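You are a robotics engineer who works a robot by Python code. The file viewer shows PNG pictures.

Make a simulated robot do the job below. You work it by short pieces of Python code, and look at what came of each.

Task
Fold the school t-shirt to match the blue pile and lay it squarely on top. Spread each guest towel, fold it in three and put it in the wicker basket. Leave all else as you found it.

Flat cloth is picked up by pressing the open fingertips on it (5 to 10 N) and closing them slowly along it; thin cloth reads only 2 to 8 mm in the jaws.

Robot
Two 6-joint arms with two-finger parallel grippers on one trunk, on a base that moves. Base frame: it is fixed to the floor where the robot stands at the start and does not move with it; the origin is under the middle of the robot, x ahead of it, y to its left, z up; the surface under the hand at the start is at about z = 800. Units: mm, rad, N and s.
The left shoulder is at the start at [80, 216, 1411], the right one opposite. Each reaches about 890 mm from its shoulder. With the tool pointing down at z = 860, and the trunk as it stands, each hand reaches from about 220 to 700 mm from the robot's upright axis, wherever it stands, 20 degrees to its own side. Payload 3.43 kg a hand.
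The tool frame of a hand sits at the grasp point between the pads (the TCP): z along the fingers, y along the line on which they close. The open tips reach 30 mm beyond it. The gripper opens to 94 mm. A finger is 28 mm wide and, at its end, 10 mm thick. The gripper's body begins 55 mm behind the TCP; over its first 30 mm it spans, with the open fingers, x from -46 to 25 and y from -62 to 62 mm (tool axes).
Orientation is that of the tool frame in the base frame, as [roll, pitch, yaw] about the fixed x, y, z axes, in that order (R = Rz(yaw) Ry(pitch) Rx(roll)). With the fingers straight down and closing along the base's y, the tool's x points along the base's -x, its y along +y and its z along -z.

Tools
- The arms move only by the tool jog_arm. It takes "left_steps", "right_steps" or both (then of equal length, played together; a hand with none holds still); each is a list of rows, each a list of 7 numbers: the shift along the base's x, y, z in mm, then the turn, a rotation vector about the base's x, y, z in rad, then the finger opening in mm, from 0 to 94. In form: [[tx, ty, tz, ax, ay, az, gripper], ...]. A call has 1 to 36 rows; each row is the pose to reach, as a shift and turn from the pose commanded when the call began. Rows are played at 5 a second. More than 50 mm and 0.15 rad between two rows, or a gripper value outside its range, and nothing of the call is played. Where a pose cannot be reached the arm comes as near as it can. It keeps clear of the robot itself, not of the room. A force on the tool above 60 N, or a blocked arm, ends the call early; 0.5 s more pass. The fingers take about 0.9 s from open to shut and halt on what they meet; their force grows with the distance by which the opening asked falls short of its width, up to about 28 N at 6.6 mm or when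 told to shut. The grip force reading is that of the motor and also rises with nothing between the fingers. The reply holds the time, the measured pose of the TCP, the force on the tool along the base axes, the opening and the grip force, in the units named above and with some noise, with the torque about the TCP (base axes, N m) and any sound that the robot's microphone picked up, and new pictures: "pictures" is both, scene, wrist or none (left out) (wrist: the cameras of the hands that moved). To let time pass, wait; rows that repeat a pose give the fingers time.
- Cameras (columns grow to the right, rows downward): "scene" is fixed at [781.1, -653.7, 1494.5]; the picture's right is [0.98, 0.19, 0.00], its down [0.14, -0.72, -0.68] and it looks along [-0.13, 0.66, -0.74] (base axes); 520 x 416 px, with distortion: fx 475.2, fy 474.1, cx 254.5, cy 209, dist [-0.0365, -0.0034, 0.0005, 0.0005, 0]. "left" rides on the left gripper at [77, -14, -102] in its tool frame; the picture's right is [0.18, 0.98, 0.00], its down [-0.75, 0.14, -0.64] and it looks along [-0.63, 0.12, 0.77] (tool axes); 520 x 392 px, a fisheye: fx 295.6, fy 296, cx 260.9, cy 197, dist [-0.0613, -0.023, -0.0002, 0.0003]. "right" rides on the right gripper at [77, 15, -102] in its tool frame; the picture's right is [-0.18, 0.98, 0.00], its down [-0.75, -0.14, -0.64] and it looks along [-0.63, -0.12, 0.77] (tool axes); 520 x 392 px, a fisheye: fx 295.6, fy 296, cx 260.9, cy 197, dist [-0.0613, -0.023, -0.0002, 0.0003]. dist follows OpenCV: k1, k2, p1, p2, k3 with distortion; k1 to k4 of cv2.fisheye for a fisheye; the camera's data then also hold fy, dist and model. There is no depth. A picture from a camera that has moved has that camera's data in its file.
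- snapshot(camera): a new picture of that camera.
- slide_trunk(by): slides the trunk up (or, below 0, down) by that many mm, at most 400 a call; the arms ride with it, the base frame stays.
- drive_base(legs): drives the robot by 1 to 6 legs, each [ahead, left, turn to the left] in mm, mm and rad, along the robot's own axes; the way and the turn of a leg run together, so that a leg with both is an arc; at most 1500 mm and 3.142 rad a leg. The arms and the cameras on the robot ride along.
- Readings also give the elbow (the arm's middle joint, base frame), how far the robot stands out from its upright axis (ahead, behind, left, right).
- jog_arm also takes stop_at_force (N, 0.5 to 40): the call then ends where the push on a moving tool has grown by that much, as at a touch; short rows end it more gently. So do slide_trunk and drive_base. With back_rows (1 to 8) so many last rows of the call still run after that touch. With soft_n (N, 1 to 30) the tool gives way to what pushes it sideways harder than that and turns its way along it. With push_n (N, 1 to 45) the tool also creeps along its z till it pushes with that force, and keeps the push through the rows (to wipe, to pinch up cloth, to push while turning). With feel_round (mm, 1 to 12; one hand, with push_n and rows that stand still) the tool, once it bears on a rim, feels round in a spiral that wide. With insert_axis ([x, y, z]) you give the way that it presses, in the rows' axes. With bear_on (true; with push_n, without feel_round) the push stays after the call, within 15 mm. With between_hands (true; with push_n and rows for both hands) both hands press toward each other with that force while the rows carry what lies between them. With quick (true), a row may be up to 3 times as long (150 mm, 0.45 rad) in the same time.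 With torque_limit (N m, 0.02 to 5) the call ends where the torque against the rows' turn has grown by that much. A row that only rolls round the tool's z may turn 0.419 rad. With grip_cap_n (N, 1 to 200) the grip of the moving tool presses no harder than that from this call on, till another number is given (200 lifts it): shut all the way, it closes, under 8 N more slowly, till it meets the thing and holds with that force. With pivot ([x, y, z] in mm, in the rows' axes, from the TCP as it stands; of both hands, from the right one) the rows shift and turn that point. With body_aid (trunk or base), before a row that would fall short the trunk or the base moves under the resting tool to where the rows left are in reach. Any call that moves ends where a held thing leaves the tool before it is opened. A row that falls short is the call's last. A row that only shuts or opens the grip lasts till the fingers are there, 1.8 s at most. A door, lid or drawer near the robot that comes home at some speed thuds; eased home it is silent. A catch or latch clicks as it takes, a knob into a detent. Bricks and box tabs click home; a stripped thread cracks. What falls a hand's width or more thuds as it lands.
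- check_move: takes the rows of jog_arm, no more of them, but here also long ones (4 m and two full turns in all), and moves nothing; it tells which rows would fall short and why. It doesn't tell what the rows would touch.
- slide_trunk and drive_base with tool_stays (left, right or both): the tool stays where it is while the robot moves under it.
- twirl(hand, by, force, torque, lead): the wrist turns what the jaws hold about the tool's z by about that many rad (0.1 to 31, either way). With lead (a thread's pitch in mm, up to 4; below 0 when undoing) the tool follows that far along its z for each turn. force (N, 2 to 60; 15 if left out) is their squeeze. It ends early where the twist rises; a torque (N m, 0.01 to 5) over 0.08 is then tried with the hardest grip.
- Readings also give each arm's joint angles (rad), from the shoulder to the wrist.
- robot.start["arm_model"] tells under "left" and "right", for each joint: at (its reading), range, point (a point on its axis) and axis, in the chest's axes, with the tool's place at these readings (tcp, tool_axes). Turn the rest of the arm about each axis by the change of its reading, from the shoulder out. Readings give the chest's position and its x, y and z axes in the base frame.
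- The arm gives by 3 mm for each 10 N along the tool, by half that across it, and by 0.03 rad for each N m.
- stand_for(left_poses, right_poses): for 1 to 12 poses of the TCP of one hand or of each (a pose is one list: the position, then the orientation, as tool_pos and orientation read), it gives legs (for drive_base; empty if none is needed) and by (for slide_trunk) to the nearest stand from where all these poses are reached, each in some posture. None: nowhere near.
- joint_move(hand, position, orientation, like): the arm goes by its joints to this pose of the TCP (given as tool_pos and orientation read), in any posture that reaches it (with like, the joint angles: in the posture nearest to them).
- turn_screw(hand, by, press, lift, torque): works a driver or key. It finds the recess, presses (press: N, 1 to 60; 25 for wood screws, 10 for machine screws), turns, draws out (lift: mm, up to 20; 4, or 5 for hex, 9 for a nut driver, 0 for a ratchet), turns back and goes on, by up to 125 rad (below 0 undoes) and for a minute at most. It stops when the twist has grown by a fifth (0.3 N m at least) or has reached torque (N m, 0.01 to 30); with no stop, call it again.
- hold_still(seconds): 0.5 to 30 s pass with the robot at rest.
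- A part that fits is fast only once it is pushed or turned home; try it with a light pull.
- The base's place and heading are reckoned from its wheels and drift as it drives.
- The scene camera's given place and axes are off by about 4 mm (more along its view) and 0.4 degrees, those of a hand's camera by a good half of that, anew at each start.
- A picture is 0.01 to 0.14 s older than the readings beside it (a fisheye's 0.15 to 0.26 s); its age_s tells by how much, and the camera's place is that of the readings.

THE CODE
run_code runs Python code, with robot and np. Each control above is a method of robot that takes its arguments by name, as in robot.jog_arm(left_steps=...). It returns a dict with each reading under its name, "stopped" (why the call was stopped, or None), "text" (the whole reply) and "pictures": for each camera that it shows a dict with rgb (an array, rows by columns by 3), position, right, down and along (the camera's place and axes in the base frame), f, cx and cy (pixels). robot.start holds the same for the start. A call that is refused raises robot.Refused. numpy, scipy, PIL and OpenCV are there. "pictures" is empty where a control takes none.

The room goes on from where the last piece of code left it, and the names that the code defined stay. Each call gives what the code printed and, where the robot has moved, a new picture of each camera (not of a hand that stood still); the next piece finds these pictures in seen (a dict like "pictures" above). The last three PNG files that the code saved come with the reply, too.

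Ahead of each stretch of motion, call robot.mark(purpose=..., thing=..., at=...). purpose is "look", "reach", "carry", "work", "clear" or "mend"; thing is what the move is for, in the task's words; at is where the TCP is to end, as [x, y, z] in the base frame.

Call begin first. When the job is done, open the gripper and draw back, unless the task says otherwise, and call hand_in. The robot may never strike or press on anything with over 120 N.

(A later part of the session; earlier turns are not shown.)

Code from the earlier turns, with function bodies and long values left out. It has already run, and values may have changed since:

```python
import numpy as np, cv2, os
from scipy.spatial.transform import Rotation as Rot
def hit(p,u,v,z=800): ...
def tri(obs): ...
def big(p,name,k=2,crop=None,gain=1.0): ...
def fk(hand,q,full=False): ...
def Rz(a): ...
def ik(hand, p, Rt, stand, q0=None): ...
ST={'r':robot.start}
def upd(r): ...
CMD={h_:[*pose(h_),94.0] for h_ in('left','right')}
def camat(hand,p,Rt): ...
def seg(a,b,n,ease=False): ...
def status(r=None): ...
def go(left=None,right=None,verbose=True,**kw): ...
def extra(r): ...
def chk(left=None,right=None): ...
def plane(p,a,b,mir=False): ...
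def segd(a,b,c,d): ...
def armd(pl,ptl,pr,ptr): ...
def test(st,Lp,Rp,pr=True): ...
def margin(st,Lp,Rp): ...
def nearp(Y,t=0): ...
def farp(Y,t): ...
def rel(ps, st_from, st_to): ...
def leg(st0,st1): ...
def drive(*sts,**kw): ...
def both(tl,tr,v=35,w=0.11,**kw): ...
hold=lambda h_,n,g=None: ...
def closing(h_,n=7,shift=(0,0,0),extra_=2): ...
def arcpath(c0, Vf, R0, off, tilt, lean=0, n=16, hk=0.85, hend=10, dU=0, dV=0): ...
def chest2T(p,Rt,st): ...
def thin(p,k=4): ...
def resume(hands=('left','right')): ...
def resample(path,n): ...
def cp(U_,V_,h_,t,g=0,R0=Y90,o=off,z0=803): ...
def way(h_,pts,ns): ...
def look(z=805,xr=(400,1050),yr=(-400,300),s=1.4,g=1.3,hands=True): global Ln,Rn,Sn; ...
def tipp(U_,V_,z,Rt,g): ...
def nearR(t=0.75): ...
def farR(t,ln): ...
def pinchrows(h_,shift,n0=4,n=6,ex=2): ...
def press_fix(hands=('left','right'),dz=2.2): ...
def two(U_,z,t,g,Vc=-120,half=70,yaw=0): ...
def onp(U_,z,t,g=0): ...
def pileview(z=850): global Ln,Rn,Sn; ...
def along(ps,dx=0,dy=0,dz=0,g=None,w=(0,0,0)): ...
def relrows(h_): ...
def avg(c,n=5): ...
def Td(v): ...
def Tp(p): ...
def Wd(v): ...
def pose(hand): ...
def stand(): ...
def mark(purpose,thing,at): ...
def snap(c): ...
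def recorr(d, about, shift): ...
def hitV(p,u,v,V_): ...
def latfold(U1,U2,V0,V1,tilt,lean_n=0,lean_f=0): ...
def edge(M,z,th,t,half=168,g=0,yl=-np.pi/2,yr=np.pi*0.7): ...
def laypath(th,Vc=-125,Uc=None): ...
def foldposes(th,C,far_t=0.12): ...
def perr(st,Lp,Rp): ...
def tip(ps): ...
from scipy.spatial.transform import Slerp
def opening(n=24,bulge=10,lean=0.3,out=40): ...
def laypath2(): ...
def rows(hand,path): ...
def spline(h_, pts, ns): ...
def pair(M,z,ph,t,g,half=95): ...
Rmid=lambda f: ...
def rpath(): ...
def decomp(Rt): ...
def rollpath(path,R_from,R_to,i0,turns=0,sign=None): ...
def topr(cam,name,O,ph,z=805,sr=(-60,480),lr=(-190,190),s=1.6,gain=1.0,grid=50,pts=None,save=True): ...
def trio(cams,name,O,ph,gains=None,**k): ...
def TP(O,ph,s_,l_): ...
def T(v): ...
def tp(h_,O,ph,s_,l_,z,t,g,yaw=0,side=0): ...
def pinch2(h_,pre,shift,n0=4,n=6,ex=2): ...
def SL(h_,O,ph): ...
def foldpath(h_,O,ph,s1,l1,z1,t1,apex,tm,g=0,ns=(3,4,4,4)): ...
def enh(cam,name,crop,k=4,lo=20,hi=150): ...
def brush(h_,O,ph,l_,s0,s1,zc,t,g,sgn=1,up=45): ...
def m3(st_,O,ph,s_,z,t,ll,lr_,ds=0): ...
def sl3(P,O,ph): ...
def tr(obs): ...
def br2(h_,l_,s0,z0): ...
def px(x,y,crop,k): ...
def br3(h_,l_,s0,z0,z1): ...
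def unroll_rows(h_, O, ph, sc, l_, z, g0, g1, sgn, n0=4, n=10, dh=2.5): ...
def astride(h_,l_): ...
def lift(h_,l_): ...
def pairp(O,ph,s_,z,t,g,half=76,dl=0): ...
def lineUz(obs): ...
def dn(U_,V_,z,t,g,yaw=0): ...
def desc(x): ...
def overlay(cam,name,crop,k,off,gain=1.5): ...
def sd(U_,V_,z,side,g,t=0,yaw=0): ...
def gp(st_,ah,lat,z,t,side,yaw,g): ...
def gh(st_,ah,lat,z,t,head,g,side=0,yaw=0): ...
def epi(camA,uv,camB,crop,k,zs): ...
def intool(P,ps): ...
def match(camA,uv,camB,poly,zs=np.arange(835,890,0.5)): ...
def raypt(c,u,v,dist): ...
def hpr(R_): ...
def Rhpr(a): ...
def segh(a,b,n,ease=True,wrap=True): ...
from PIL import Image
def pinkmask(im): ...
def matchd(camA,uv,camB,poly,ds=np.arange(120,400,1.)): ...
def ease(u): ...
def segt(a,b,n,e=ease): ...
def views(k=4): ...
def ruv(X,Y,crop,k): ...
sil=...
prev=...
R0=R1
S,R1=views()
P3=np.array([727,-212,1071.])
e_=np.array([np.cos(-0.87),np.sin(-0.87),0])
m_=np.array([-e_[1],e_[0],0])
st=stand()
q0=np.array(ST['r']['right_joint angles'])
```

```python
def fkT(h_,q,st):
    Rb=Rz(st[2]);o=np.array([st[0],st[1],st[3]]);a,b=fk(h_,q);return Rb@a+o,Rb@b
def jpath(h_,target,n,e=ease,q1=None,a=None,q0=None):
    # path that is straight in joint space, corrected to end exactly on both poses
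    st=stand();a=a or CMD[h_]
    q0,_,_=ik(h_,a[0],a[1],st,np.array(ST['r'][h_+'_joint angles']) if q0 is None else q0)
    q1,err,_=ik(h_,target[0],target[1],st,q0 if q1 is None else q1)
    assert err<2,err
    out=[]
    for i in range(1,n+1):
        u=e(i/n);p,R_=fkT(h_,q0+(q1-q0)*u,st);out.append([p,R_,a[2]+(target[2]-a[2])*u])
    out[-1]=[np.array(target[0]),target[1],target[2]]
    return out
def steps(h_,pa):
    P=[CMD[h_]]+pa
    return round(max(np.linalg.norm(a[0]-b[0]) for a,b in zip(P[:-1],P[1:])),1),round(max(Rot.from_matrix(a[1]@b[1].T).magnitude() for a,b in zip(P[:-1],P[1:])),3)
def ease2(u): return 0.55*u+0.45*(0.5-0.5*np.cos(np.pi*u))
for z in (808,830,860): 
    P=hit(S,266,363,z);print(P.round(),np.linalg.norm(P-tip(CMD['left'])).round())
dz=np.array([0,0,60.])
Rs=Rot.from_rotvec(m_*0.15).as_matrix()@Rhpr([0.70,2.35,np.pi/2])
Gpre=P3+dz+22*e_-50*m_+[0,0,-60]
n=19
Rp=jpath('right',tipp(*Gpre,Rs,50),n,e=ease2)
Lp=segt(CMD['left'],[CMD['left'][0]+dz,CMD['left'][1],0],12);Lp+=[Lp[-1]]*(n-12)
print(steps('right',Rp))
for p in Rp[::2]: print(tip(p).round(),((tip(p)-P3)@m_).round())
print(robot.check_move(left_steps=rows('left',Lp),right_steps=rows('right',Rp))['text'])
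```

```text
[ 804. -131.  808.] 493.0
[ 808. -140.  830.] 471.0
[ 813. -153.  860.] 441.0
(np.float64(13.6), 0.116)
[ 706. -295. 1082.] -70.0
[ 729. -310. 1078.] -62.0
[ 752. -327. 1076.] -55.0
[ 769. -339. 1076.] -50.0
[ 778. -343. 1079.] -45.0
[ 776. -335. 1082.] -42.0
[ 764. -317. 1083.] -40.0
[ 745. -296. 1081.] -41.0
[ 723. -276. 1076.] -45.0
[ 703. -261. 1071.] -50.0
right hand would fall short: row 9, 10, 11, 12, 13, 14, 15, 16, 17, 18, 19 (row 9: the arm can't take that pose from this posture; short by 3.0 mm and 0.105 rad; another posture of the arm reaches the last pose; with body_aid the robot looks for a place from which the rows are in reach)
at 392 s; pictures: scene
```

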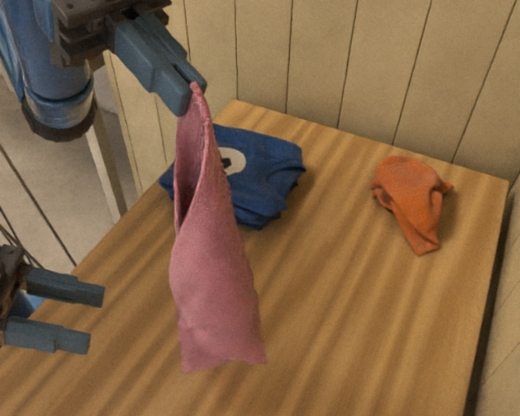

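```python
Rs=Rot.from_rotvec(m_*0.0).as_matrix()@Rhpr([0.74,2.30,-np.pi/2])
tg=tipp(*Gpre,Rs,50)
q1,e,_=ik('right',tg[0],tg[1],st,np.array([0,0,0,1.3,2.6,-1.1,-1.0]));print(q1.round(2),e)
for G in (P3+dz+22*e_+5*m_+[0,0,-35],P3+dz+26*e_+5*m_+[0,0,25]):
    t2=tipp(*G,Rs,50);print(ik('right',t2[0],t2[1],st,q1)[0].round(2))
n=20
Rj=jpath('right',tg,n,e=ease2,q1=q1)
# keep the joint-wise orientation, but let the tips go nearly straight
t0=tip(CMD['right']);Rp=[]
for i,p in enumerate(Rj):
    u=ease2((i+1)/n);P=t0+(Gpre-t0)*u-m_*8*np.sin(np.pi*u)
    Rp.append(tipp(*P,p[1],p[2]))
q=np.array(ST['r']['right_joint angles'])
for p in Rp[1::2]:
    q,e,pts=ik('right',p[0],p[1],st,q)
    ends=[tip(p)+p[1][:,1]*s*35 for s in(-1,1)]+[p[0]+p[1]@np.array([0,s*62,-55]) for s in(-1,1)]+[p[0]+p[1]@np.array([90,15,-102])]
    print(tip(p).round(),q.round(2),[int((x-P3)@m_) for x in ends],pts[5].round())
print(steps('right',Rp))
Lp=segt(CMD['left'],[CMD['left'][0]+dz,CMD['left'][1],0],12);Lp+=[Lp[-1]]*(n-12)
print(robot.check_move(left_steps=rows('left',Lp),right_steps=rows('right',Rp))['text'])
```

```text
[-0.05 -0.03  0.    1.3   2.61 -1.22 -0.87] 2.175410733079129e-13
[-0.14  0.07  0.    1.26  2.65 -1.11 -0.91]
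[-0.14  0.03  0.    1.5   2.59 -0.94 -0.79]
[ 695. -288. 1083.] [ 0.02 -0.25  0.    2.29  0.66 -0.98 -0.49] [-80, -66, -165, -140, -220] [ 504. -401. 1160.]
[ 694. -287. 1082.] [ 0.12 -0.19  0.    2.23  0.87 -1.12 -0.52] [-77, -70, -160, -147, -224] [ 522. -428. 1157.]
[ 693. -285. 1081.] [ 0.21 -0.13  0.    2.13  1.09 -1.25 -0.52] [-72, -73, -153, -155, -226] [ 544. -456. 1143.]
[ 693. -283. 1079.] [ 0.26 -0.08  0.    1.99  1.31 -1.33 -0.51] [-67, -76, -144, -160, -225] [ 566. -478. 1116.]
[ 693. -280. 1077.] [ 0.28 -0.04  0.    1.82  1.53 -1.37 -0.52] [-60, -78, -132, -164, -220] [ 584. -488. 1076.]
[ 694. -276. 1076.] [ 0.26 -0.02  0.    1.66  1.75 -1.37 -0.54] [-53, -79, -119, -165, -212] [ 594. -484. 1031.]
[ 697. -272. 1074.] [ 0.2  -0.02  0.    1.52  1.98 -1.34 -0.6 ] [-45, -78, -106, -164, -200] [ 595. -465.  988.]
[ 699. -268. 1073.] [ 0.12 -0.02  0.    1.41  2.21 -1.29 -0.67] [-38, -76, -93, -161, -187] [ 589. -437.  953.]
[ 701. -264. 1072.] [ 0.03 -0.03  0.    1.34  2.42 -1.25 -0.77] [-31, -74, -81, -157, -173] [ 581. -406.  929.]
[ 703. -261. 1071.] [-0.05 -0.03  0.    1.3   2.61 -1.22 -0.87] [-26, -73, -72, -154, -161] [ 574. -379.  914.]
(np.float64(4.8), 0.126)
every row is in reach
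at 392 s; pictures: scene
```

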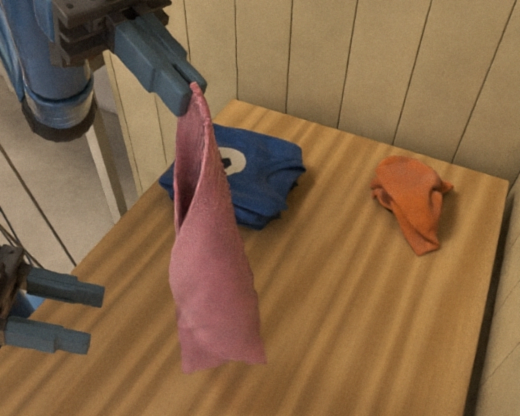

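```python
mark('reach','pink guest towel',tg[0])
r=go(Lp,Rp)
r=upd(robot.hold_still(seconds=1.5))
S=avg('scene',4);R1=avg('right',4)
Image.fromarray(S['rgb']).resize((1040,832),Image.LANCZOS).save('s.png')
Image.fromarray(np.clip(np.rot90(R1['rgb'],-1)*1.2,0,255).astype(np.uint8)).resize((784,1040),Image.LANCZOS).save('r.png')
print(R1['position'],R1['right'],R1['down'],R1['along'])
```

```text
t=396.4 stop=None stand=[ 178.35 -178.88   -0.   1409.1 ]
 left: p=[ 738.9 -179.2 1369.4] z=[ 0.87 -0.28 -0.41] y=[ 0.31  0.95 -0.  ] F=[ 3.8  0.5 -1.7] w=2.7 gf=21.3 q=[-0.49  0.66  0.    2.32 -0.17 -1.84  0.03]
 right: p=[ 686.1 -278.7 1050.6] z=[0.55 0.5  0.67] y=[-0.49 -0.45  0.75] F=[ 3.4 -2.8  0. ] w=50.1 gf=0.0 q=[-0.04 -0.04  0.    1.31  2.6  -1.22 -0.86]
  >> left joints allow a turn about the tool's z of: [2.967, -2.967]
  >> right joints allow a turn about the tool's z of: [3.84, -2.094]
  >> stops so far: 1
[ 570.78227803 -279.58666806  993.1       ] [-0.36128124 -0.57621998  0.7331    ] [ 0.22264984 -0.81675115 -0.5323    ] [ 0.9055191  -0.02919001  0.4233    ]
at 398 s; pictures: scene, right, left, s.png, r.png
```

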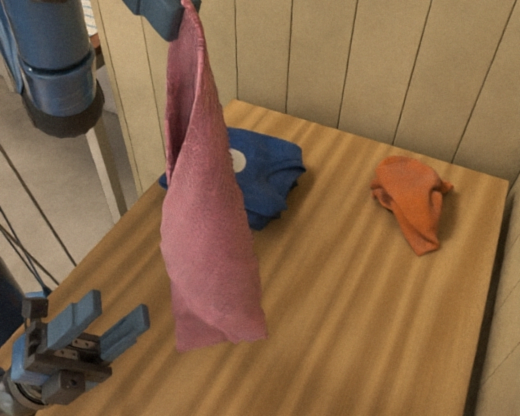

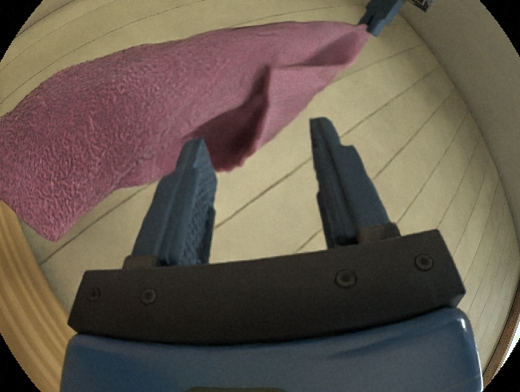

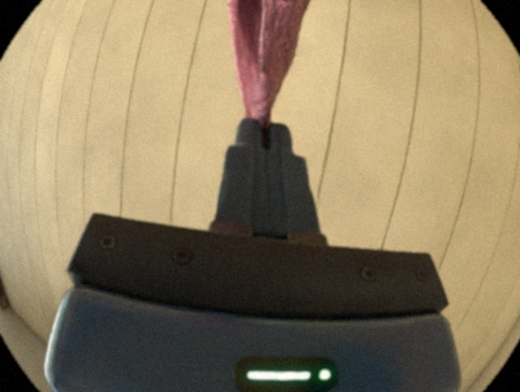

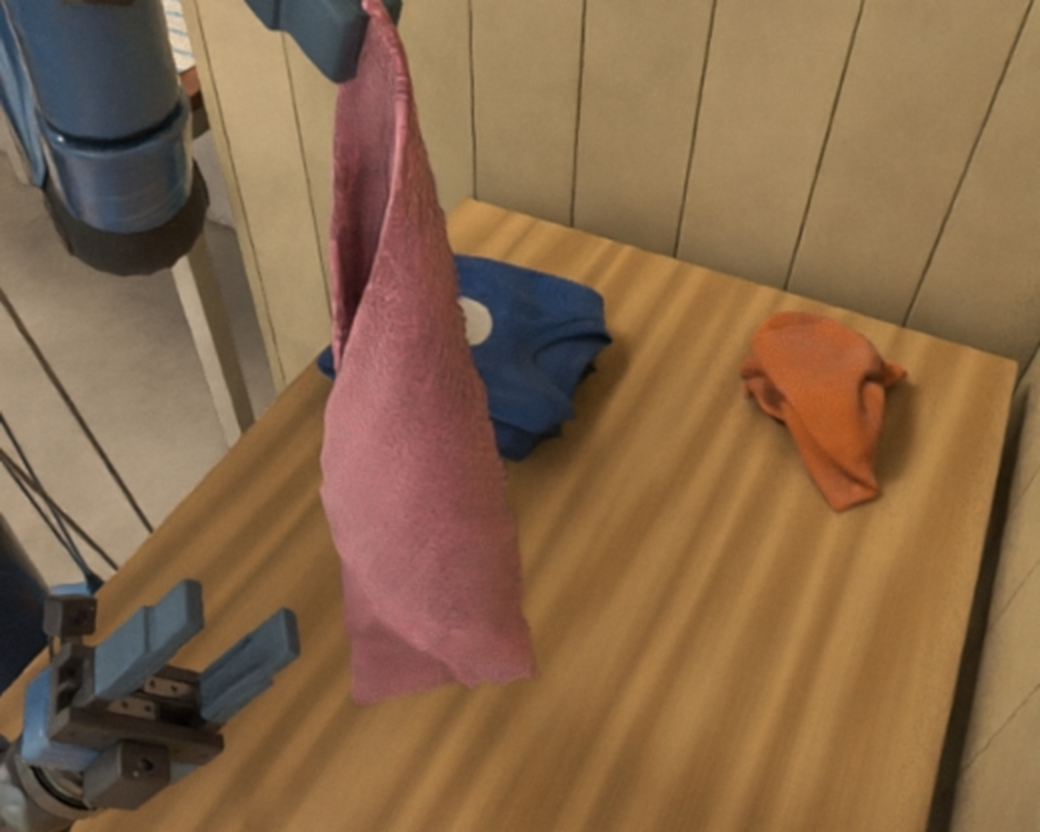

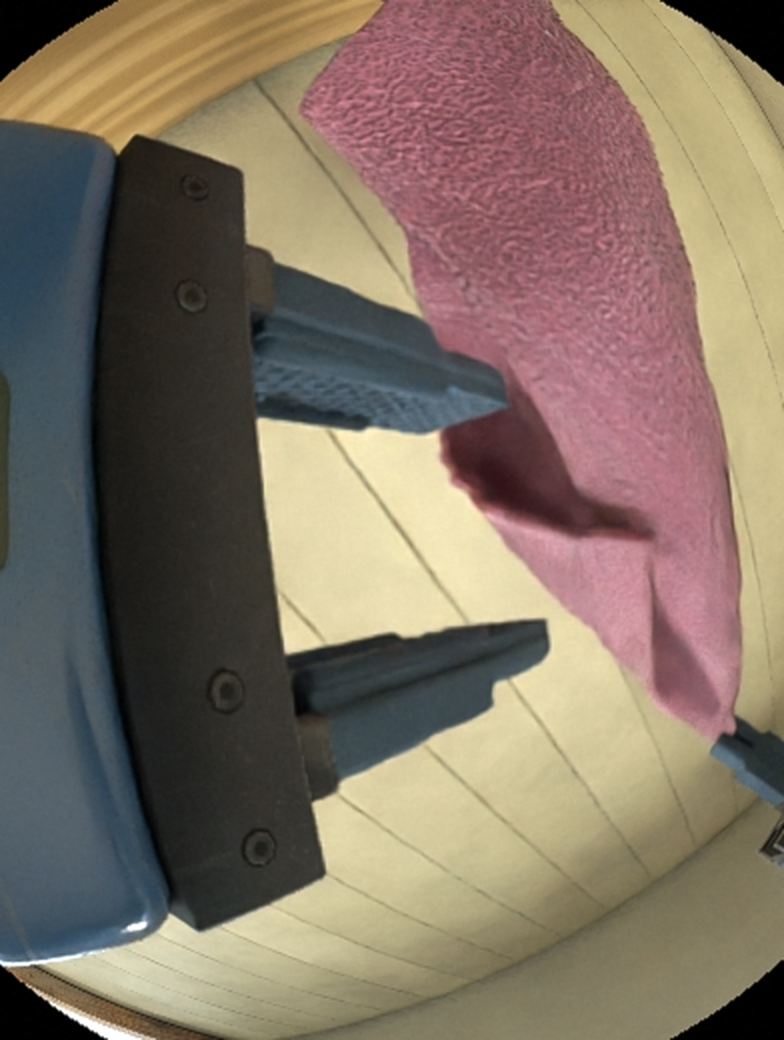

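```python
R2=avg('right',8);S2=avg('scene',6)
a=np.rot90(R2['rgb'][20:200,170:380],1)
Image.fromarray(np.clip(a*1.3,0,255).astype(np.uint8)).resize((180*5,210*5),Image.BICUBIC).save('r.png')
def shiftcam(c,d):
    q=dict(c);q['position']=np.asarray(c['position'])+np.asarray(d);return q
Rprev=shiftcam(R0,[0,0,60.3])
print(tri([(R2,269,65),(Rprev,519-348/2,391-580/2)]))
print(tri([(R2,269,65),(S2,160.5,245)]))
print('P1',tri([(R2,53,241),(S2,177,351)]))
sil=np.array([[163,200],[161,225],[160.5,245],[165,270],[172,290],[186,306],[205,320],[228,340]])
for uv in [(269,65),(268,85),(268,101),(262,125),(253,147),(240,165)]:
    dm,d,P,q=matchd(R2,uv,S2,sil);print(uv,round(dm,1),d,P.round(),q.round())
```

```text
(array([ 725.04177439, -211.47258686, 1130.64519627]), [0.5812019035289637, 0.5812019035286791])
(array([ 724.67088629, -208.75666488, 1135.06877765]), [3.438433136068024, 3.4384331360679012])
P1 (array([ 728.224126  , -232.4787528 ,  952.14401036]), [5.621845990919012, 5.621845990918904])
(269, 65) 0.0 218.0 [ 725. -211. 1131.] [162. 252.]
(268, 85) 0.0 219.0 [ 735. -222. 1126.] [165. 267.]
(268, 101) 0.1 223.0 [ 744. -230. 1124.] [168. 279.]
(262, 125) 0.2 233.0 [ 763. -241. 1119.] [179. 298.]
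(253, 147) 0.1 255.0 [ 791. -248. 1117.] [202. 318.]
(240, 165) 0.1 274.0 [ 817. -252. 1110.] [226. 338.]
at 398 s; pictures: r.png
```

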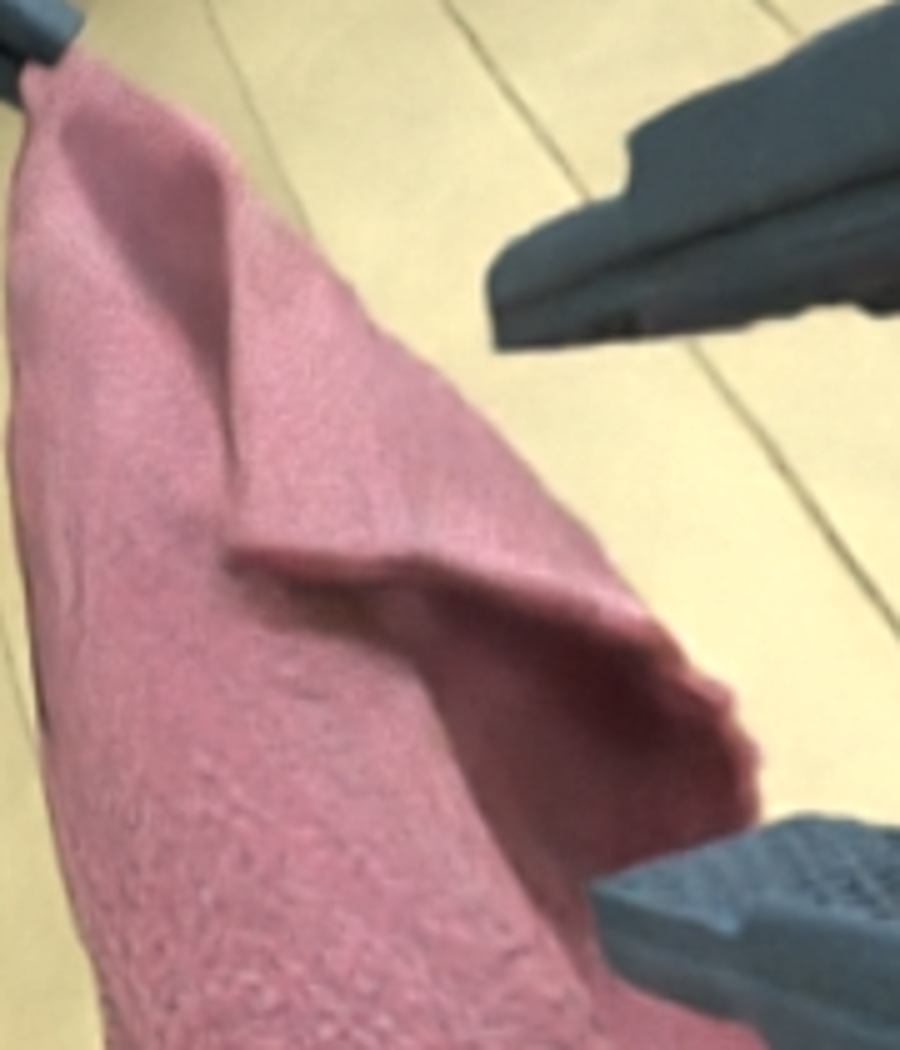

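```python
P3=np.array([725,-211.5,1131.]);hh=-0.78;e_=np.array([np.cos(hh),np.sin(hh),0]);m_=np.array([-e_[1],e_[0],0])
C=P3+22*e_+[0,0,-6]
Rs2=Rhpr([0.76,2.36,-np.pi/2])
W1=tipp(*(C+1*m_+[0,0,-33]),Rs2,50);W2=tipp(*(C+7*m_+[0,0,10]),Rs2,50)
Rp=spline('right',[W1,W2],[6,5])
print(robot.check_move(right_steps=rows('right',Rp))['text'])
mark('reach','pink guest towel',W2[0])
r=go(None,Rp)
S=avg('scene',3);R1=avg('right',3)
big(S,'s.png',3,(60,120,300,380))
Image.fromarray(np.clip(np.rot90(R1['rgb'][0:280,120:420],1)*1.3,0,255).astype(np.uint8)).resize((280*3,300*3),Image.BICUBIC).save('r.png')
```

```text
every row is in reach
t=401.3 stop=None stand=[ 178.25 -178.9    -0.   1409.1 ]
 left: p=[ 738.7 -179.3 1369.5] z=[ 0.87 -0.28 -0.41] y=[ 0.31  0.95 -0.  ] F=[ 3.2 -0.  -1.9] w=2.7 gf=21.6 q=[-0.49  0.66  0.    2.32 -0.17 -1.84  0.03]
 right: p=[ 730.1 -238.2 1113.9] z=[0.51 0.48 0.71] y=[-0.52 -0.49  0.7 ] F=[ 2.6 -2.3 -0.5] w=50.1 gf=0.0 q=[-0.15  0.06  0.    1.37  2.67 -1.08 -0.87]
  >> right joints allow a turn about the tool's z of: [3.84, -2.094]
  >> stops so far: 1
at 401 s; pictures: scene, right, s.png, r.png
```

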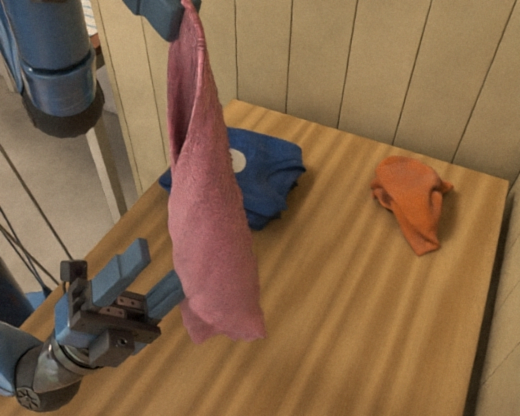

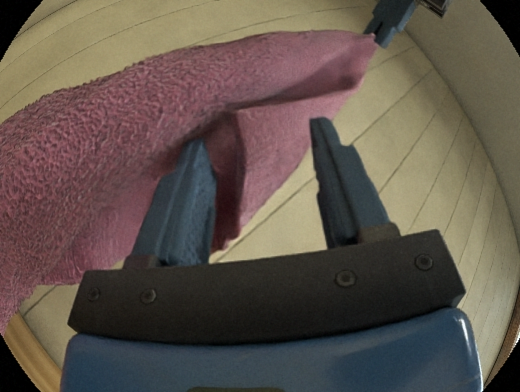

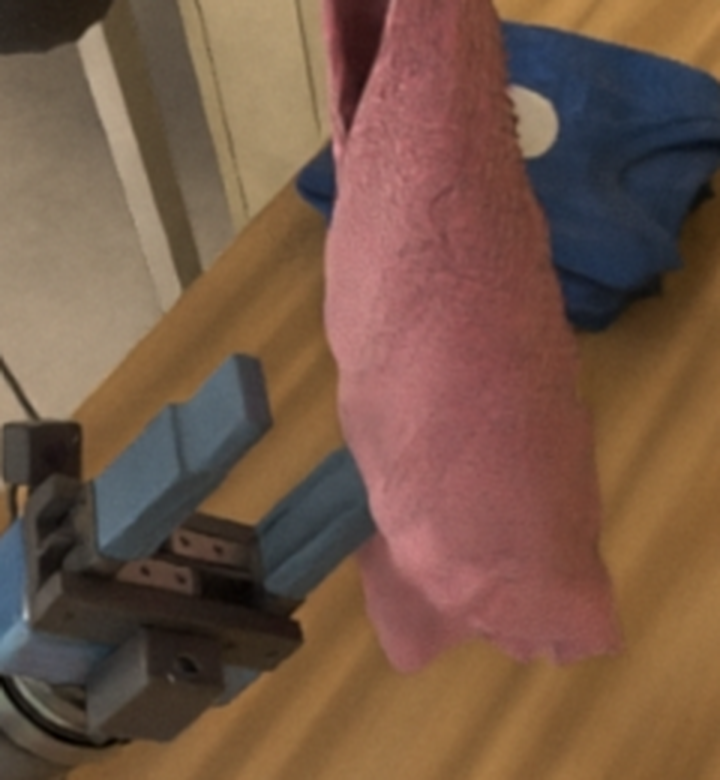

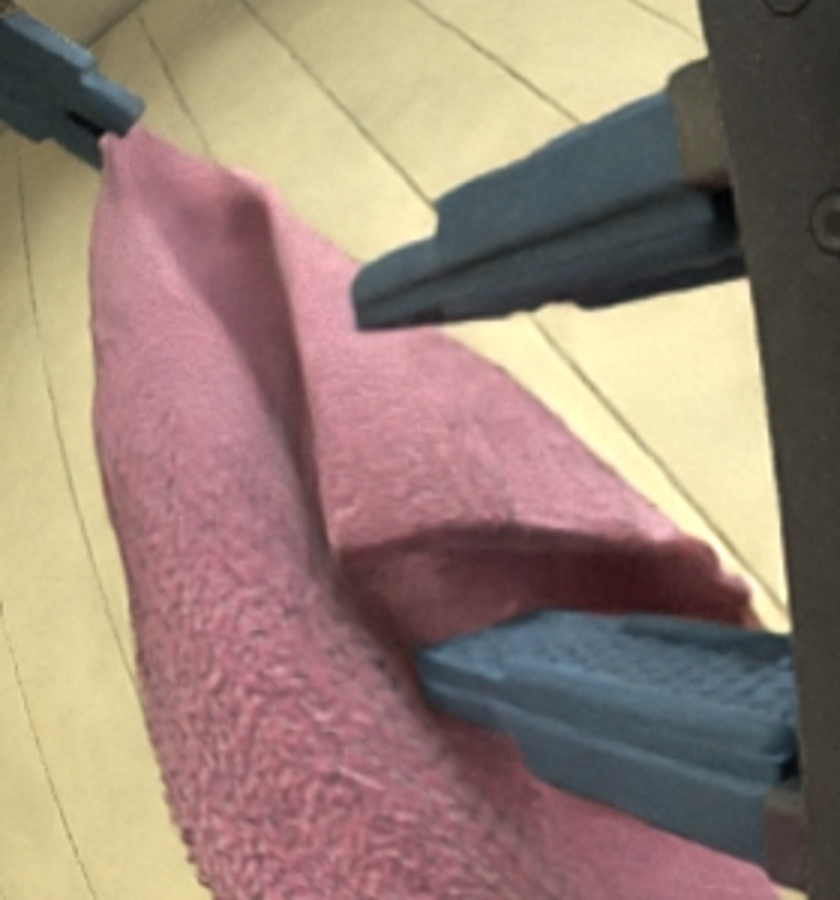

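```python
R2=avg('right',6);S2=avg('scene',6)
sil=np.array([px(x,y,(60,120),3) for x,y in [(327,300),(338,370),(340,410),(348,450),(375,520),(400,555),(450,590)]])
ps=pose('right')
def ruv2(X,Y): # from rot90 crop
    return (120+299-(Y+.5)/3+.5, (X+.5)/3-.5)
for X,Y in [(322,450),(335,555),(400,540),(460,527),(560,532),(680,540)]:
    uv=ruv2(X,Y);dm,d,P,q=matchd(R2,uv,S2,sil);print(np.round(uv),round(dm,1),d,P.round(),q.round(),intool(P,ps),np.round([(P-C)@e_,(P-C)@m_,(P-C)[2]]))
for s in (-1,1):
    P=tip(ps)+ps[1][:,1]*25*s;print(np.round([(P-C)@e_,(P-C)@m_,(P-C)[2]]))
```

```text
[269. 107.] 0.4 160.0 [ 738. -208. 1151.] [173. 242.] [16.4  7.3 15.4] [-15.  12.  26.]
[234. 111.] 0.1 142.0 [ 732. -203. 1127.] [173. 251.] [24.7 -8.6 -2.4] [-24.  11.   2.]
[239. 133.] 0.2 145.0 [ 738. -212. 1126.] [174. 261.] [13.5 -8.5 -4.1] [-12.   9.   1.]
[244. 153.] 0.2 150.0 [ 746. -220. 1126.] [176. 271.] [ 2.1 -8.9 -4.6] [-1.  9.  1.]
[242. 186.] 0.2 161.0 [ 762. -232. 1121.] [184. 290.] [-17.8 -14.2  -5.6] [19. 11. -4.]
[239. 226.] 6.7 194.0 [ 799. -251. 1119.] [208. 323.] [-56.1 -25.3   2.9] [58. 24. -6.]
[ 2. 23. -7.]
[  0. -12.  28.]
at 403 s; pictures: none, as the robot has not moved
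```

```python
Rs3=Rhpr([0.76,2.45,-np.pi/2])
W3=tipp(*(C+17*m_-4*e_+[0,0,42]),Rs3,50)
Rp=seg(CMD['right'],W3,5,True)
print(robot.check_move(right_steps=rows('right',Rp))['text'])
mark('reach','pink guest towel',W3[0])
r=go(None,Rp)
S=avg('scene',3);R1=avg('right',3)
big(S,'s.png',3,(60,120,300,380))
Image.fromarray(np.clip(np.rot90(R1['rgb'][0:280,120:420],1)*1.3,0,255).astype(np.uint8)).resize((280*3,300*3),Image.BICUBIC).save('r.png')
```

```text
every row is in reach
t=404.4 stop=None stand=[ 178.25 -178.9    -0.   1409.1 ]
 left: p=[ 738.6 -179.2 1369.5] z=[ 0.87 -0.28 -0.41] y=[ 0.31  0.95 -0.  ] F=[ 3.2 -0.  -1.9] w=2.7 gf=21.5 q=[-0.49  0.66  0.    2.32 -0.17 -1.84  0.03]
 right: p=[ 735.5 -226.2 1143.9] z=[0.46 0.44 0.77] y=[-0.56 -0.53  0.64] F=[ 2.5 -2.1  0.4] w=50.1 gf=0.3 q=[-0.2   0.1   0.    1.37  2.75 -1.09 -0.93]
  >> right joints allow a turn about the tool's z of: [3.84, -2.094]
  >> stops so far: 1
at 405 s; pictures: scene, right, s.png, r.png
```

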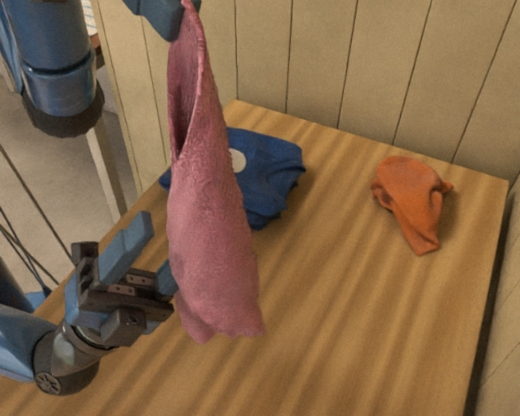

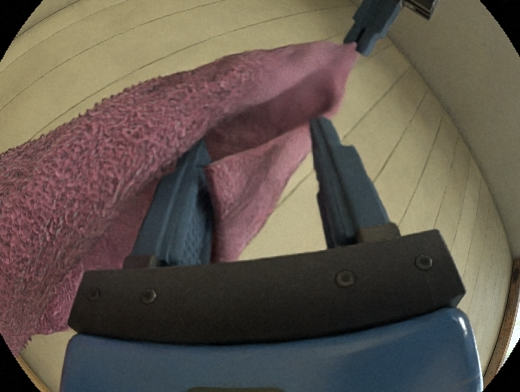

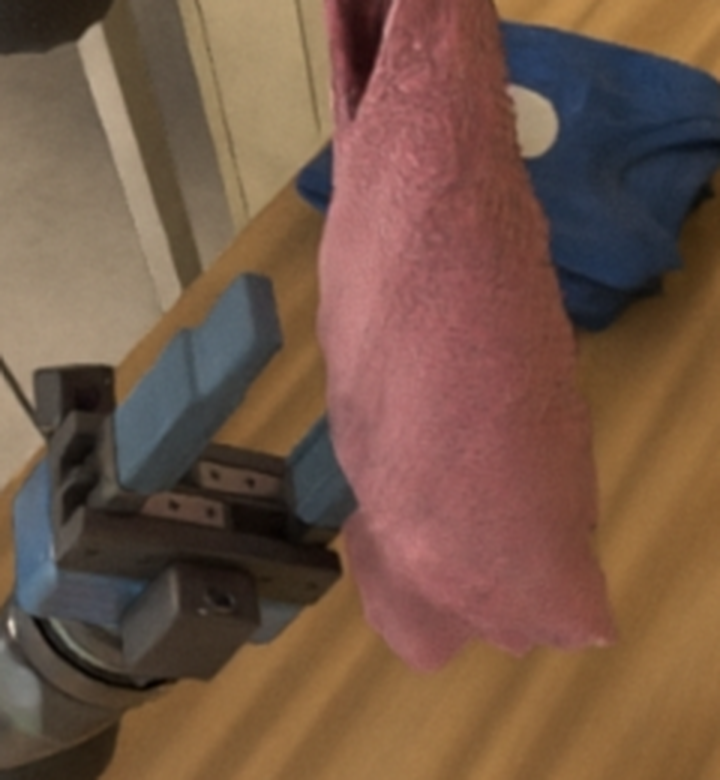

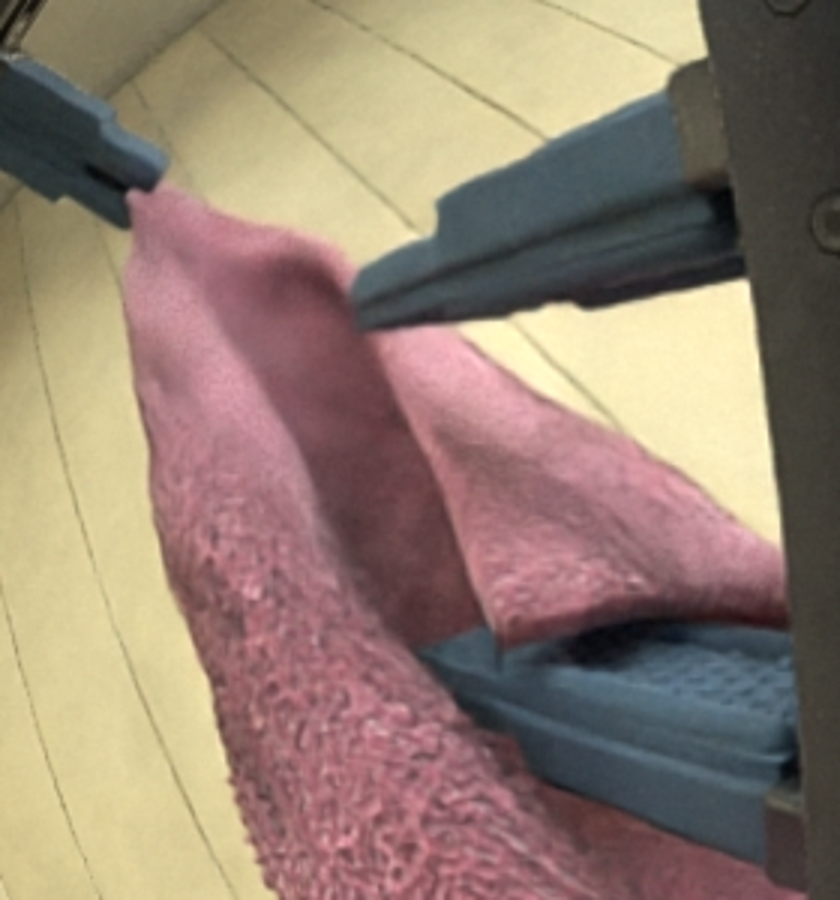

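```python
R2=avg('right',6);S2=avg('scene',6);ps=pose('right')
sil=np.array([px(x,y,(60,120),3) for x,y in [(330,200),(318,290),(325,380),(335,450),(360,510),(400,555),(450,590)]])
for X,Y in [(400,400),(460,540),(497,655),(560,640),(640,622),(760,620)]:
    uv=ruv2(X,Y);dm,d,P,q=matchd(R2,uv,S2,sil,np.arange(70,250,1.));print(np.round(uv),round(dm,1),d,P.round(),q.round(),intool(P,ps))
for d in range(100,150,8): print(d,intool(raypt(R2,*ruv2(497,655),d),ps),intool(raypt(R2,*ruv2(640,622),d+10),ps))
```

```text
[286. 133.] 0.1 156.0 [ 741. -215. 1180.] [167. 228.] [ 4.2 13.8  5.4]
[239. 153.] 0.1 128.0 [ 733. -210. 1144.] [168. 246.] [ 13.4  -7.4 -23.5]
[201. 165.] 0.1 114.0 [ 728. -205. 1124.] [169. 254.] [ 20.4 -20.  -39.6]
[206. 186.] 0.3 118.0 [ 734. -212. 1122.] [171. 262.] [ 11.1 -20.6 -40.9]
[212. 213.] 0.0 125.0 [ 743. -221. 1120.] [173. 274.] [ -1.9 -21.8 -42.4]
[213. 253.] 0.0 148.0 [ 768. -236. 1116.] [188. 299.] [-30.  -30.5 -40.4]
100 [ 27.3 -15.8 -51. ] [  7.5 -17.5 -53.2]
108 [ 23.4 -18.2 -44.5] [  2.5 -19.8 -47.5]
116 [ 19.4 -20.6 -38. ] [ -2.5 -22.1 -41.7]
124 [ 15.4 -23.  -31.4] [ -7.6 -24.3 -35.9]
132 [ 11.4 -25.3 -24.9] [-12.6 -26.6 -30.1]
140 [  7.5 -27.7 -18.4] [-17.7 -28.9 -24.4]
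148 [  3.5 -30.1 -11.9] [-22.7 -31.2 -18.6]
at 405 s; pictures: none, as the robot has not moved
```

```python
W4=tipp(*(tip(CMD['right'])-8*m_-2*e_+[0,0,-3]),Rs3,0)
Rp=seg(CMD['right'],W4,6)+[W4]*2
mark('reach','pink guest towel',W4[0])
r=go(None,Rp)
S=avg('scene',3);R1=avg('right',3)
big(S,'s.png',3,(60,120,300,380))
Image.fromarray(np.clip(np.rot90(R1['rgb'][0:280,120:420],1)*1.3,0,255).astype(np.uint8)).resize((280*3,300*3),Image.BICUBIC).save('r.png')
```

```text
t=406.3 stop=None stand=[ 178.35 -178.88   -0.   1409.1 ]
 left: p=[ 738.7 -179.3 1369.4] z=[ 0.87 -0.28 -0.41] y=[ 0.31  0.95 -0.  ] F=[ 3.2 -0.  -1.9] w=2.7 gf=21.7 q=[-0.49  0.66  0.    2.32 -0.17 -1.84  0.03]
 right: p=[ 728.5 -231.1 1140.4] z=[0.47 0.44 0.77] y=[-0.56 -0.53  0.64] F=[ 4.  -1.8 -0.7] w=7.9 gf=4.4 q=[-0.19  0.08  0.    1.39  2.74 -1.09 -0.92]
  >> right joints allow a turn about the tool's z of: [3.84, -2.094]
  >> stops so far: 1
at 406 s; pictures: scene, right, s.png, r.png
```

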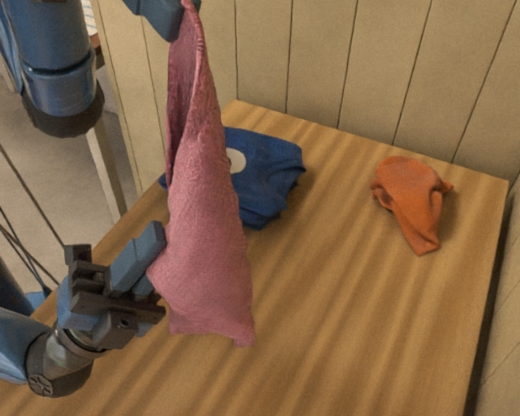

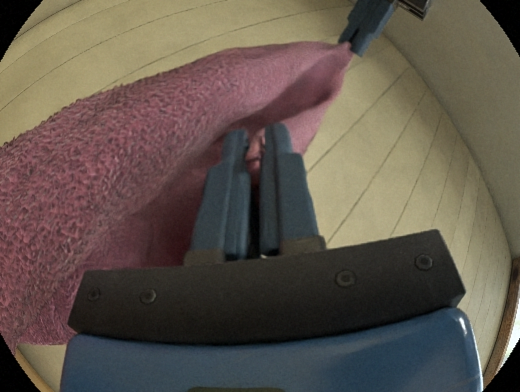

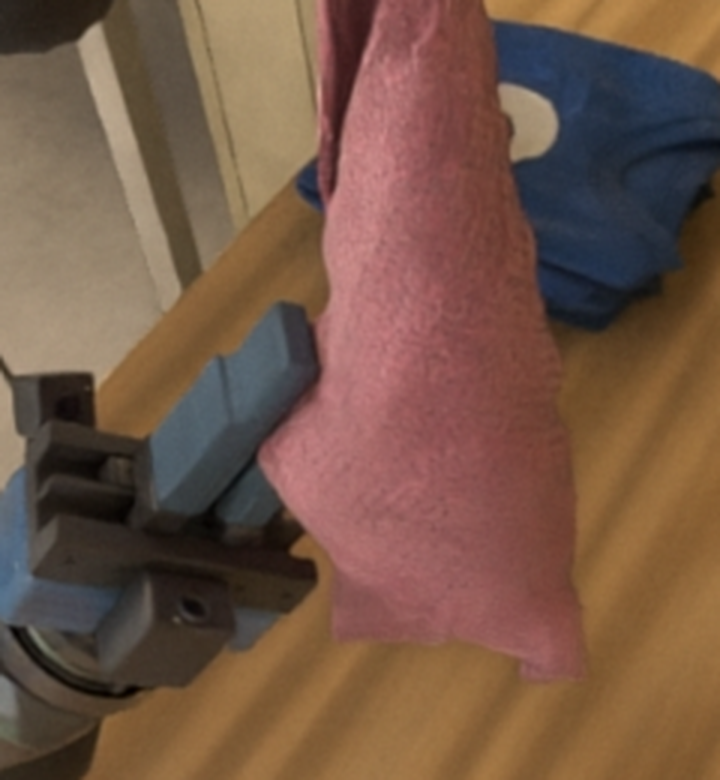

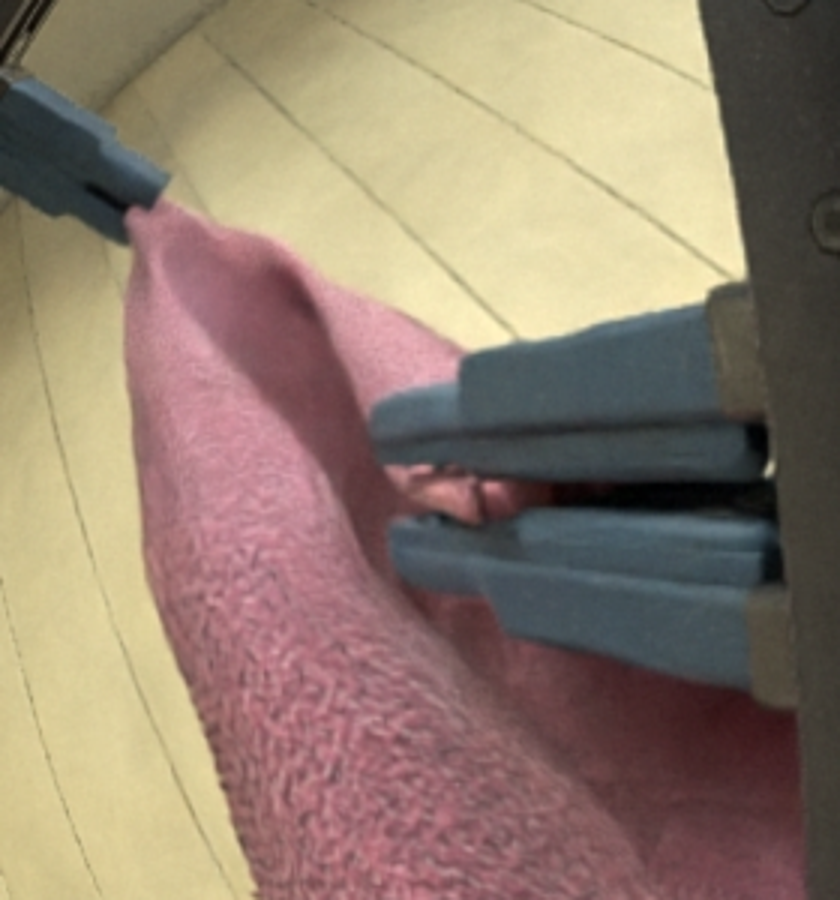

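```python
r=upd(robot.hold_still(seconds=0.8));status()
R1=avg('right',4)
Image.fromarray(np.clip(np.rot90(R1['rgb'][80:230,200:320],1)*1.5,0,255).astype(np.uint8)).resize((150*6,120*6),Image.BICUBIC).save('r.png')
```

```text
t=410.0 stop=None stand=[ 178.35 -178.88   -0.   1409.1 ]
 left: p=[ 738.7 -179.3 1369.4] z=[ 0.87 -0.28 -0.41] y=[ 0.31  0.95 -0.  ] F=[ 3.2 -0.  -1.9] w=2.7 gf=21.6 q=[-0.49  0.66  0.    2.32 -0.17 -1.84  0.03]
 right: p=[ 728.6 -230.9 1140.4] z=[0.47 0.44 0.77] y=[-0.56 -0.53  0.64] F=[ 4.1 -1.9 -0.7] w=7.9 gf=4.4 q=[-0.19  0.08  0.    1.39  2.74 -1.09 -0.92]
at 410 s; pictures: scene, r.png
```

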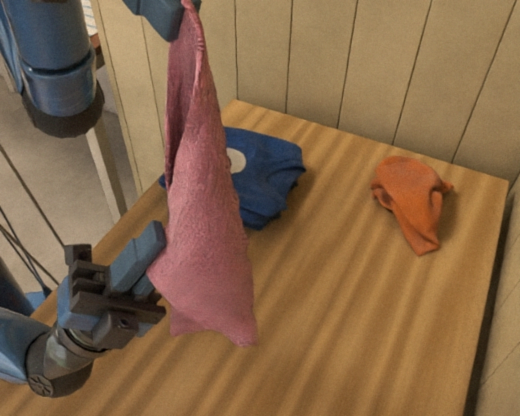

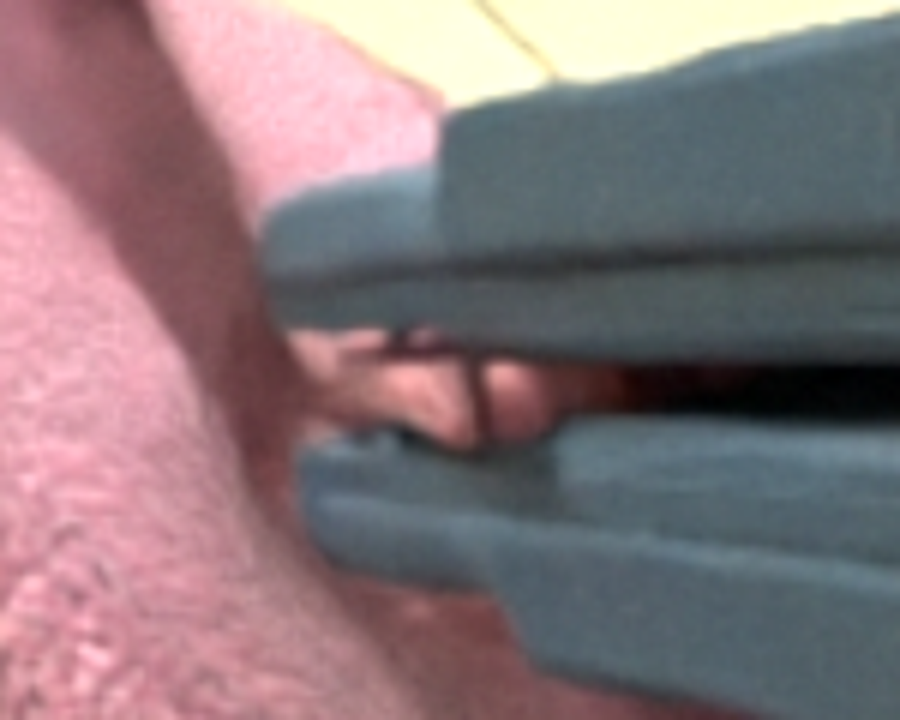

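```python
def holdpair(Uc,Vc,z,head,t,roll,half=97,g=0,rfam=-1):
    # both tools point inward; roll 0 = long hem straight down, pi/2 = long hem forward
    Lq=tipp(Uc,Vc+half,z,Rhpr([-head,t,-roll]),g)
    Rq=tipp(Uc,Vc-half,z,Rhpr([head,t,roll+(np.pi if rfam<0 else 0)]),g)
    return Lq,Rq
HL,HR=holdpair(820,-190,1262,1.15,1.3,0.25)
print(HL[1].round(2),HR[1].round(2))
print(Rot.from_matrix(HR[1]@CMD['right'][1].T).as_rotvec().round(2))
tl0,tr0=tip(CMD['left']),tip(CMD['right']);d0=tl0-tr0;d1=tip(HL)-tip(HR)
print(np.linalg.norm(d0))
n=20;Lp=[];Rp=[]
sL=Slerp([0,1],Rot.from_matrix([CMD['left'][1],HL[1]]));sR=Slerp([0,1],Rot.from_matrix([CMD['right'][1],HR[1]]))
for i in range(1,n+1):
    u=min(1,ease2(i/n));d=d0*(1-u)+d1*u+np.array([25,0,0])*np.sin(np.pi*u);d=d/np.linalg.norm(d)*(np.linalg.norm(d0)*(1-u)+np.linalg.norm(d1)*u-8*np.sin(np.pi*u))
    M=(tl0+tr0)/2*(1-u)+(tip(HL)+tip(HR))/2*u+np.array([0,0,10])*np.sin(np.pi*u)
    Lp.append(tipp(*(M+d/2),sL(u).as_matrix(),0));Rp.append(tipp(*(M-d/2),sR(u).as_matrix(),0))
st=stand();q=np.array(ST['r']['right_joint angles']);ql=np.array(ST['r']['left_joint angles'])
for a_,b_ in zip(Lp[1::2],Rp[1::2]):
    q,e,pts=ik('right',b_[0],b_[1],st,q);ql,el,_=ik('left',a_[0],a_[1],st,ql);print(tip(b_).round(),b_[1][:,2].round(2),b_[1][:,0].round(2),q.round(2),round(e,1),ql.round(2),round(el,1))
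print(steps('right',Rp),steps('left',Lp))
print(robot.check_move(left_steps=rows('left',Lp),right_steps=rows('right',Rp))['text'])
```

```text
[[ 0.12  0.91  0.39]
 [ 0.34  0.34 -0.88]
 [-0.93  0.24 -0.27]] [[-0.12  0.91  0.39]
 [ 0.34 -0.34  0.88]
 [ 0.93  0.24 -0.27]]
[-0.03  1.67  0.71]
196.7973441877966
[ 745. -222. 1169.] [0.52 0.46 0.71] [-0.72  0.69  0.08] [-0.18  0.05  0.    1.49  2.68 -0.96 -0.77] 0.0 [-0.41  0.65  0.    2.32 -0.04 -1.8  -0.  ] 0.0
[ 747. -230. 1176.] [0.59 0.5  0.63] [-0.74  0.65  0.18] [-0.14 -0.01  0.    1.63  2.53 -0.81 -0.5 ] 0.0 [-0.33  0.63  0.    2.31  0.11 -1.76 -0.05] 0.0
[ 751. -240. 1185.] [0.65 0.55 0.52] [-0.74  0.59  0.31] [-0.08 -0.04  0.    1.78  2.24 -0.69 -0.07] 0.0 [-0.23  0.62  0.    2.28  0.28 -1.7  -0.12] 0.0
[ 756. -252. 1198.] [0.69 0.61 0.39] [-0.72  0.53  0.45] [-0.   -0.04  0.    1.92  1.82 -0.68  0.52] 0.0 [-0.13  0.6   0.    2.23  0.47 -1.64 -0.22] 0.0
[ 765. -264. 1212.] [0.7  0.67 0.24] [-0.65  0.47  0.59] [ 0.08  0.02  0.    2.02  1.46 -0.82  1.07] 0.0 [-0.03  0.58  0.    2.17  0.66 -1.58 -0.36] 0.0
[ 776. -275. 1227.] [0.68 0.73 0.09] [-0.55  0.42  0.72] [ 0.14  0.13  0.    2.05  1.28 -1.03  1.47] 0.0 [ 0.04  0.56  0.    2.09  0.83 -1.55 -0.51] 0.0
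[ 789. -282. 1240.] [ 0.62  0.79 -0.04] [-0.44  0.38  0.81] [ 0.18  0.26  0.    2.02  1.21 -1.24  1.74] 0.0 [ 0.1   0.55  0.    2.01  0.97 -1.54 -0.67] 0.0
[ 802. -285. 1250.] [ 0.54  0.83 -0.14] [-0.32  0.36  0.88] [ 0.2   0.39  0.    1.95  1.2  -1.41  1.92] 0.0 [ 0.13  0.55  0.    1.93  1.07 -1.55 -0.8 ] 0.0
[ 812. -287. 1257.] [ 0.46  0.86 -0.22] [-0.21  0.34  0.92] [ 0.2   0.5   0.    1.86  1.21 -1.53  2.05] 0.0 [ 0.15  0.56  0.    1.86  1.15 -1.57 -0.91] 0.0
[ 820. -287. 1262.] [ 0.39  0.88 -0.27] [-0.12  0.34  0.93] [ 0.2   0.58  0.    1.78  1.23 -1.62  2.13] 0.0 [ 0.17  0.57  0.    1.8   1.2  -1.59 -0.99] 0.0
(np.float64(12.9), 0.114) (np.float64(11.9), 0.06)
every row is in reach
at 410 s; pictures: scene
```

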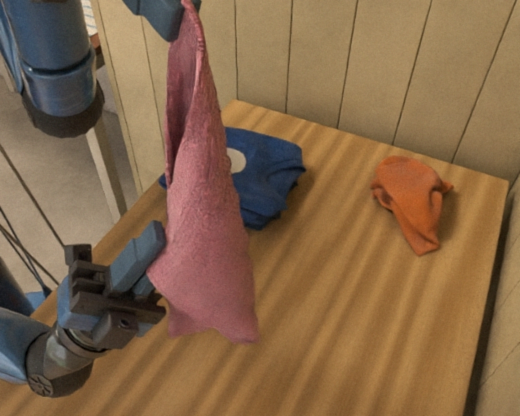

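```python
lay=[holdpair(860,-190,1215,1.15,1.25,0.3),holdpair(760,-190,1080,1.15,1.1,0.7),holdpair(620,-190,925,1.2,0.9,1.1),holdpair(500,-190,835,1.3,0.7,1.3)]
q_=q.copy();ql_=ql.copy()
for a_,b_ in lay:
    q_,e,pts=ik('right',b_[0],b_[1],st,q_);ql_,el,ptl=ik('left',a_[0],a_[1],st,ql_);print(b_[1][:,0].round(2),q_.round(2),round(e,1),ql_.round(2),round(el,1),pts[5].round(),ptl[5].round())
```

```text
[-0.15  0.4   0.91] [ 0.18  0.62  0.    1.57  1.18 -1.57  1.93] 0.0 [ 0.15  0.61  0.    1.59  1.15 -1.55 -1.19] 0.0 [ 769. -491. 1289.] [ 769.  111. 1289.]
[-0.45  0.58  0.68] [ 0.19  0.26  0.    1.81  1.05 -1.61  1.41] 0.0 [ 0.15  0.25  0.    1.83  1.03 -1.58 -1.71] 0.0 [ 674. -478. 1187.] [ 674.   98. 1187.]
[-0.73  0.59  0.36] [ 0.21 -0.15  0.    1.91  0.88 -1.57  0.72] 0.0 [ 0.14 -0.16  0.    1.93  0.87 -1.52 -2.38] 0.0 [ 553. -459. 1071.] [ 553.   79. 1071.]
[-0.87  0.45  0.17] [ 0.18 -0.41  0.    1.95  0.7  -1.49  0.31] 0.0 [ 0.08 -0.42  0.    1.96  0.69 -1.42 -2.75] 0.0 [ 459. -433. 1015.] [ 459.   53. 1015.]
at 410 s; pictures: none, as the robot has not moved
```

```python
mark('work','pink guest towel',HR[0])
r=go([CMD['left']]*2+Lp,[CMD['right']]*2+Rp,grip_cap_n=200)
S=avg('scene',2);big(S,'s.png',2)
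```

```text
t=415.3 stop=None stand=[ 178.35 -178.88   -0.   1409.1 ]
 left: p=[ 807.8  -69.4 1270.7] z=[ 0.39 -0.88 -0.27] y=[0.91 0.34 0.24] F=[ 1.8 -0.8 -2.4] w=2.7 gf=21.2 q=[ 0.16  0.56  0.    1.82  1.19 -1.59 -0.97]
 right: p=[ 808.1 -314.8 1269.4] z=[ 0.4   0.88 -0.27] y=[ 0.91 -0.34  0.24] F=[ 2.7 -0.9 -0.9] w=7.9 gf=4.5 q=[ 0.21  0.57  0.    1.79  1.23 -1.63  2.14]
  >> left joints allow a turn about the tool's z of: [1.92, -3.84]
  >> right joints allow a turn about the tool's z of: [0.873, -5.061]
  >> stops so far: 1
at 415 s; pictures: scene, right, left, s.png
```

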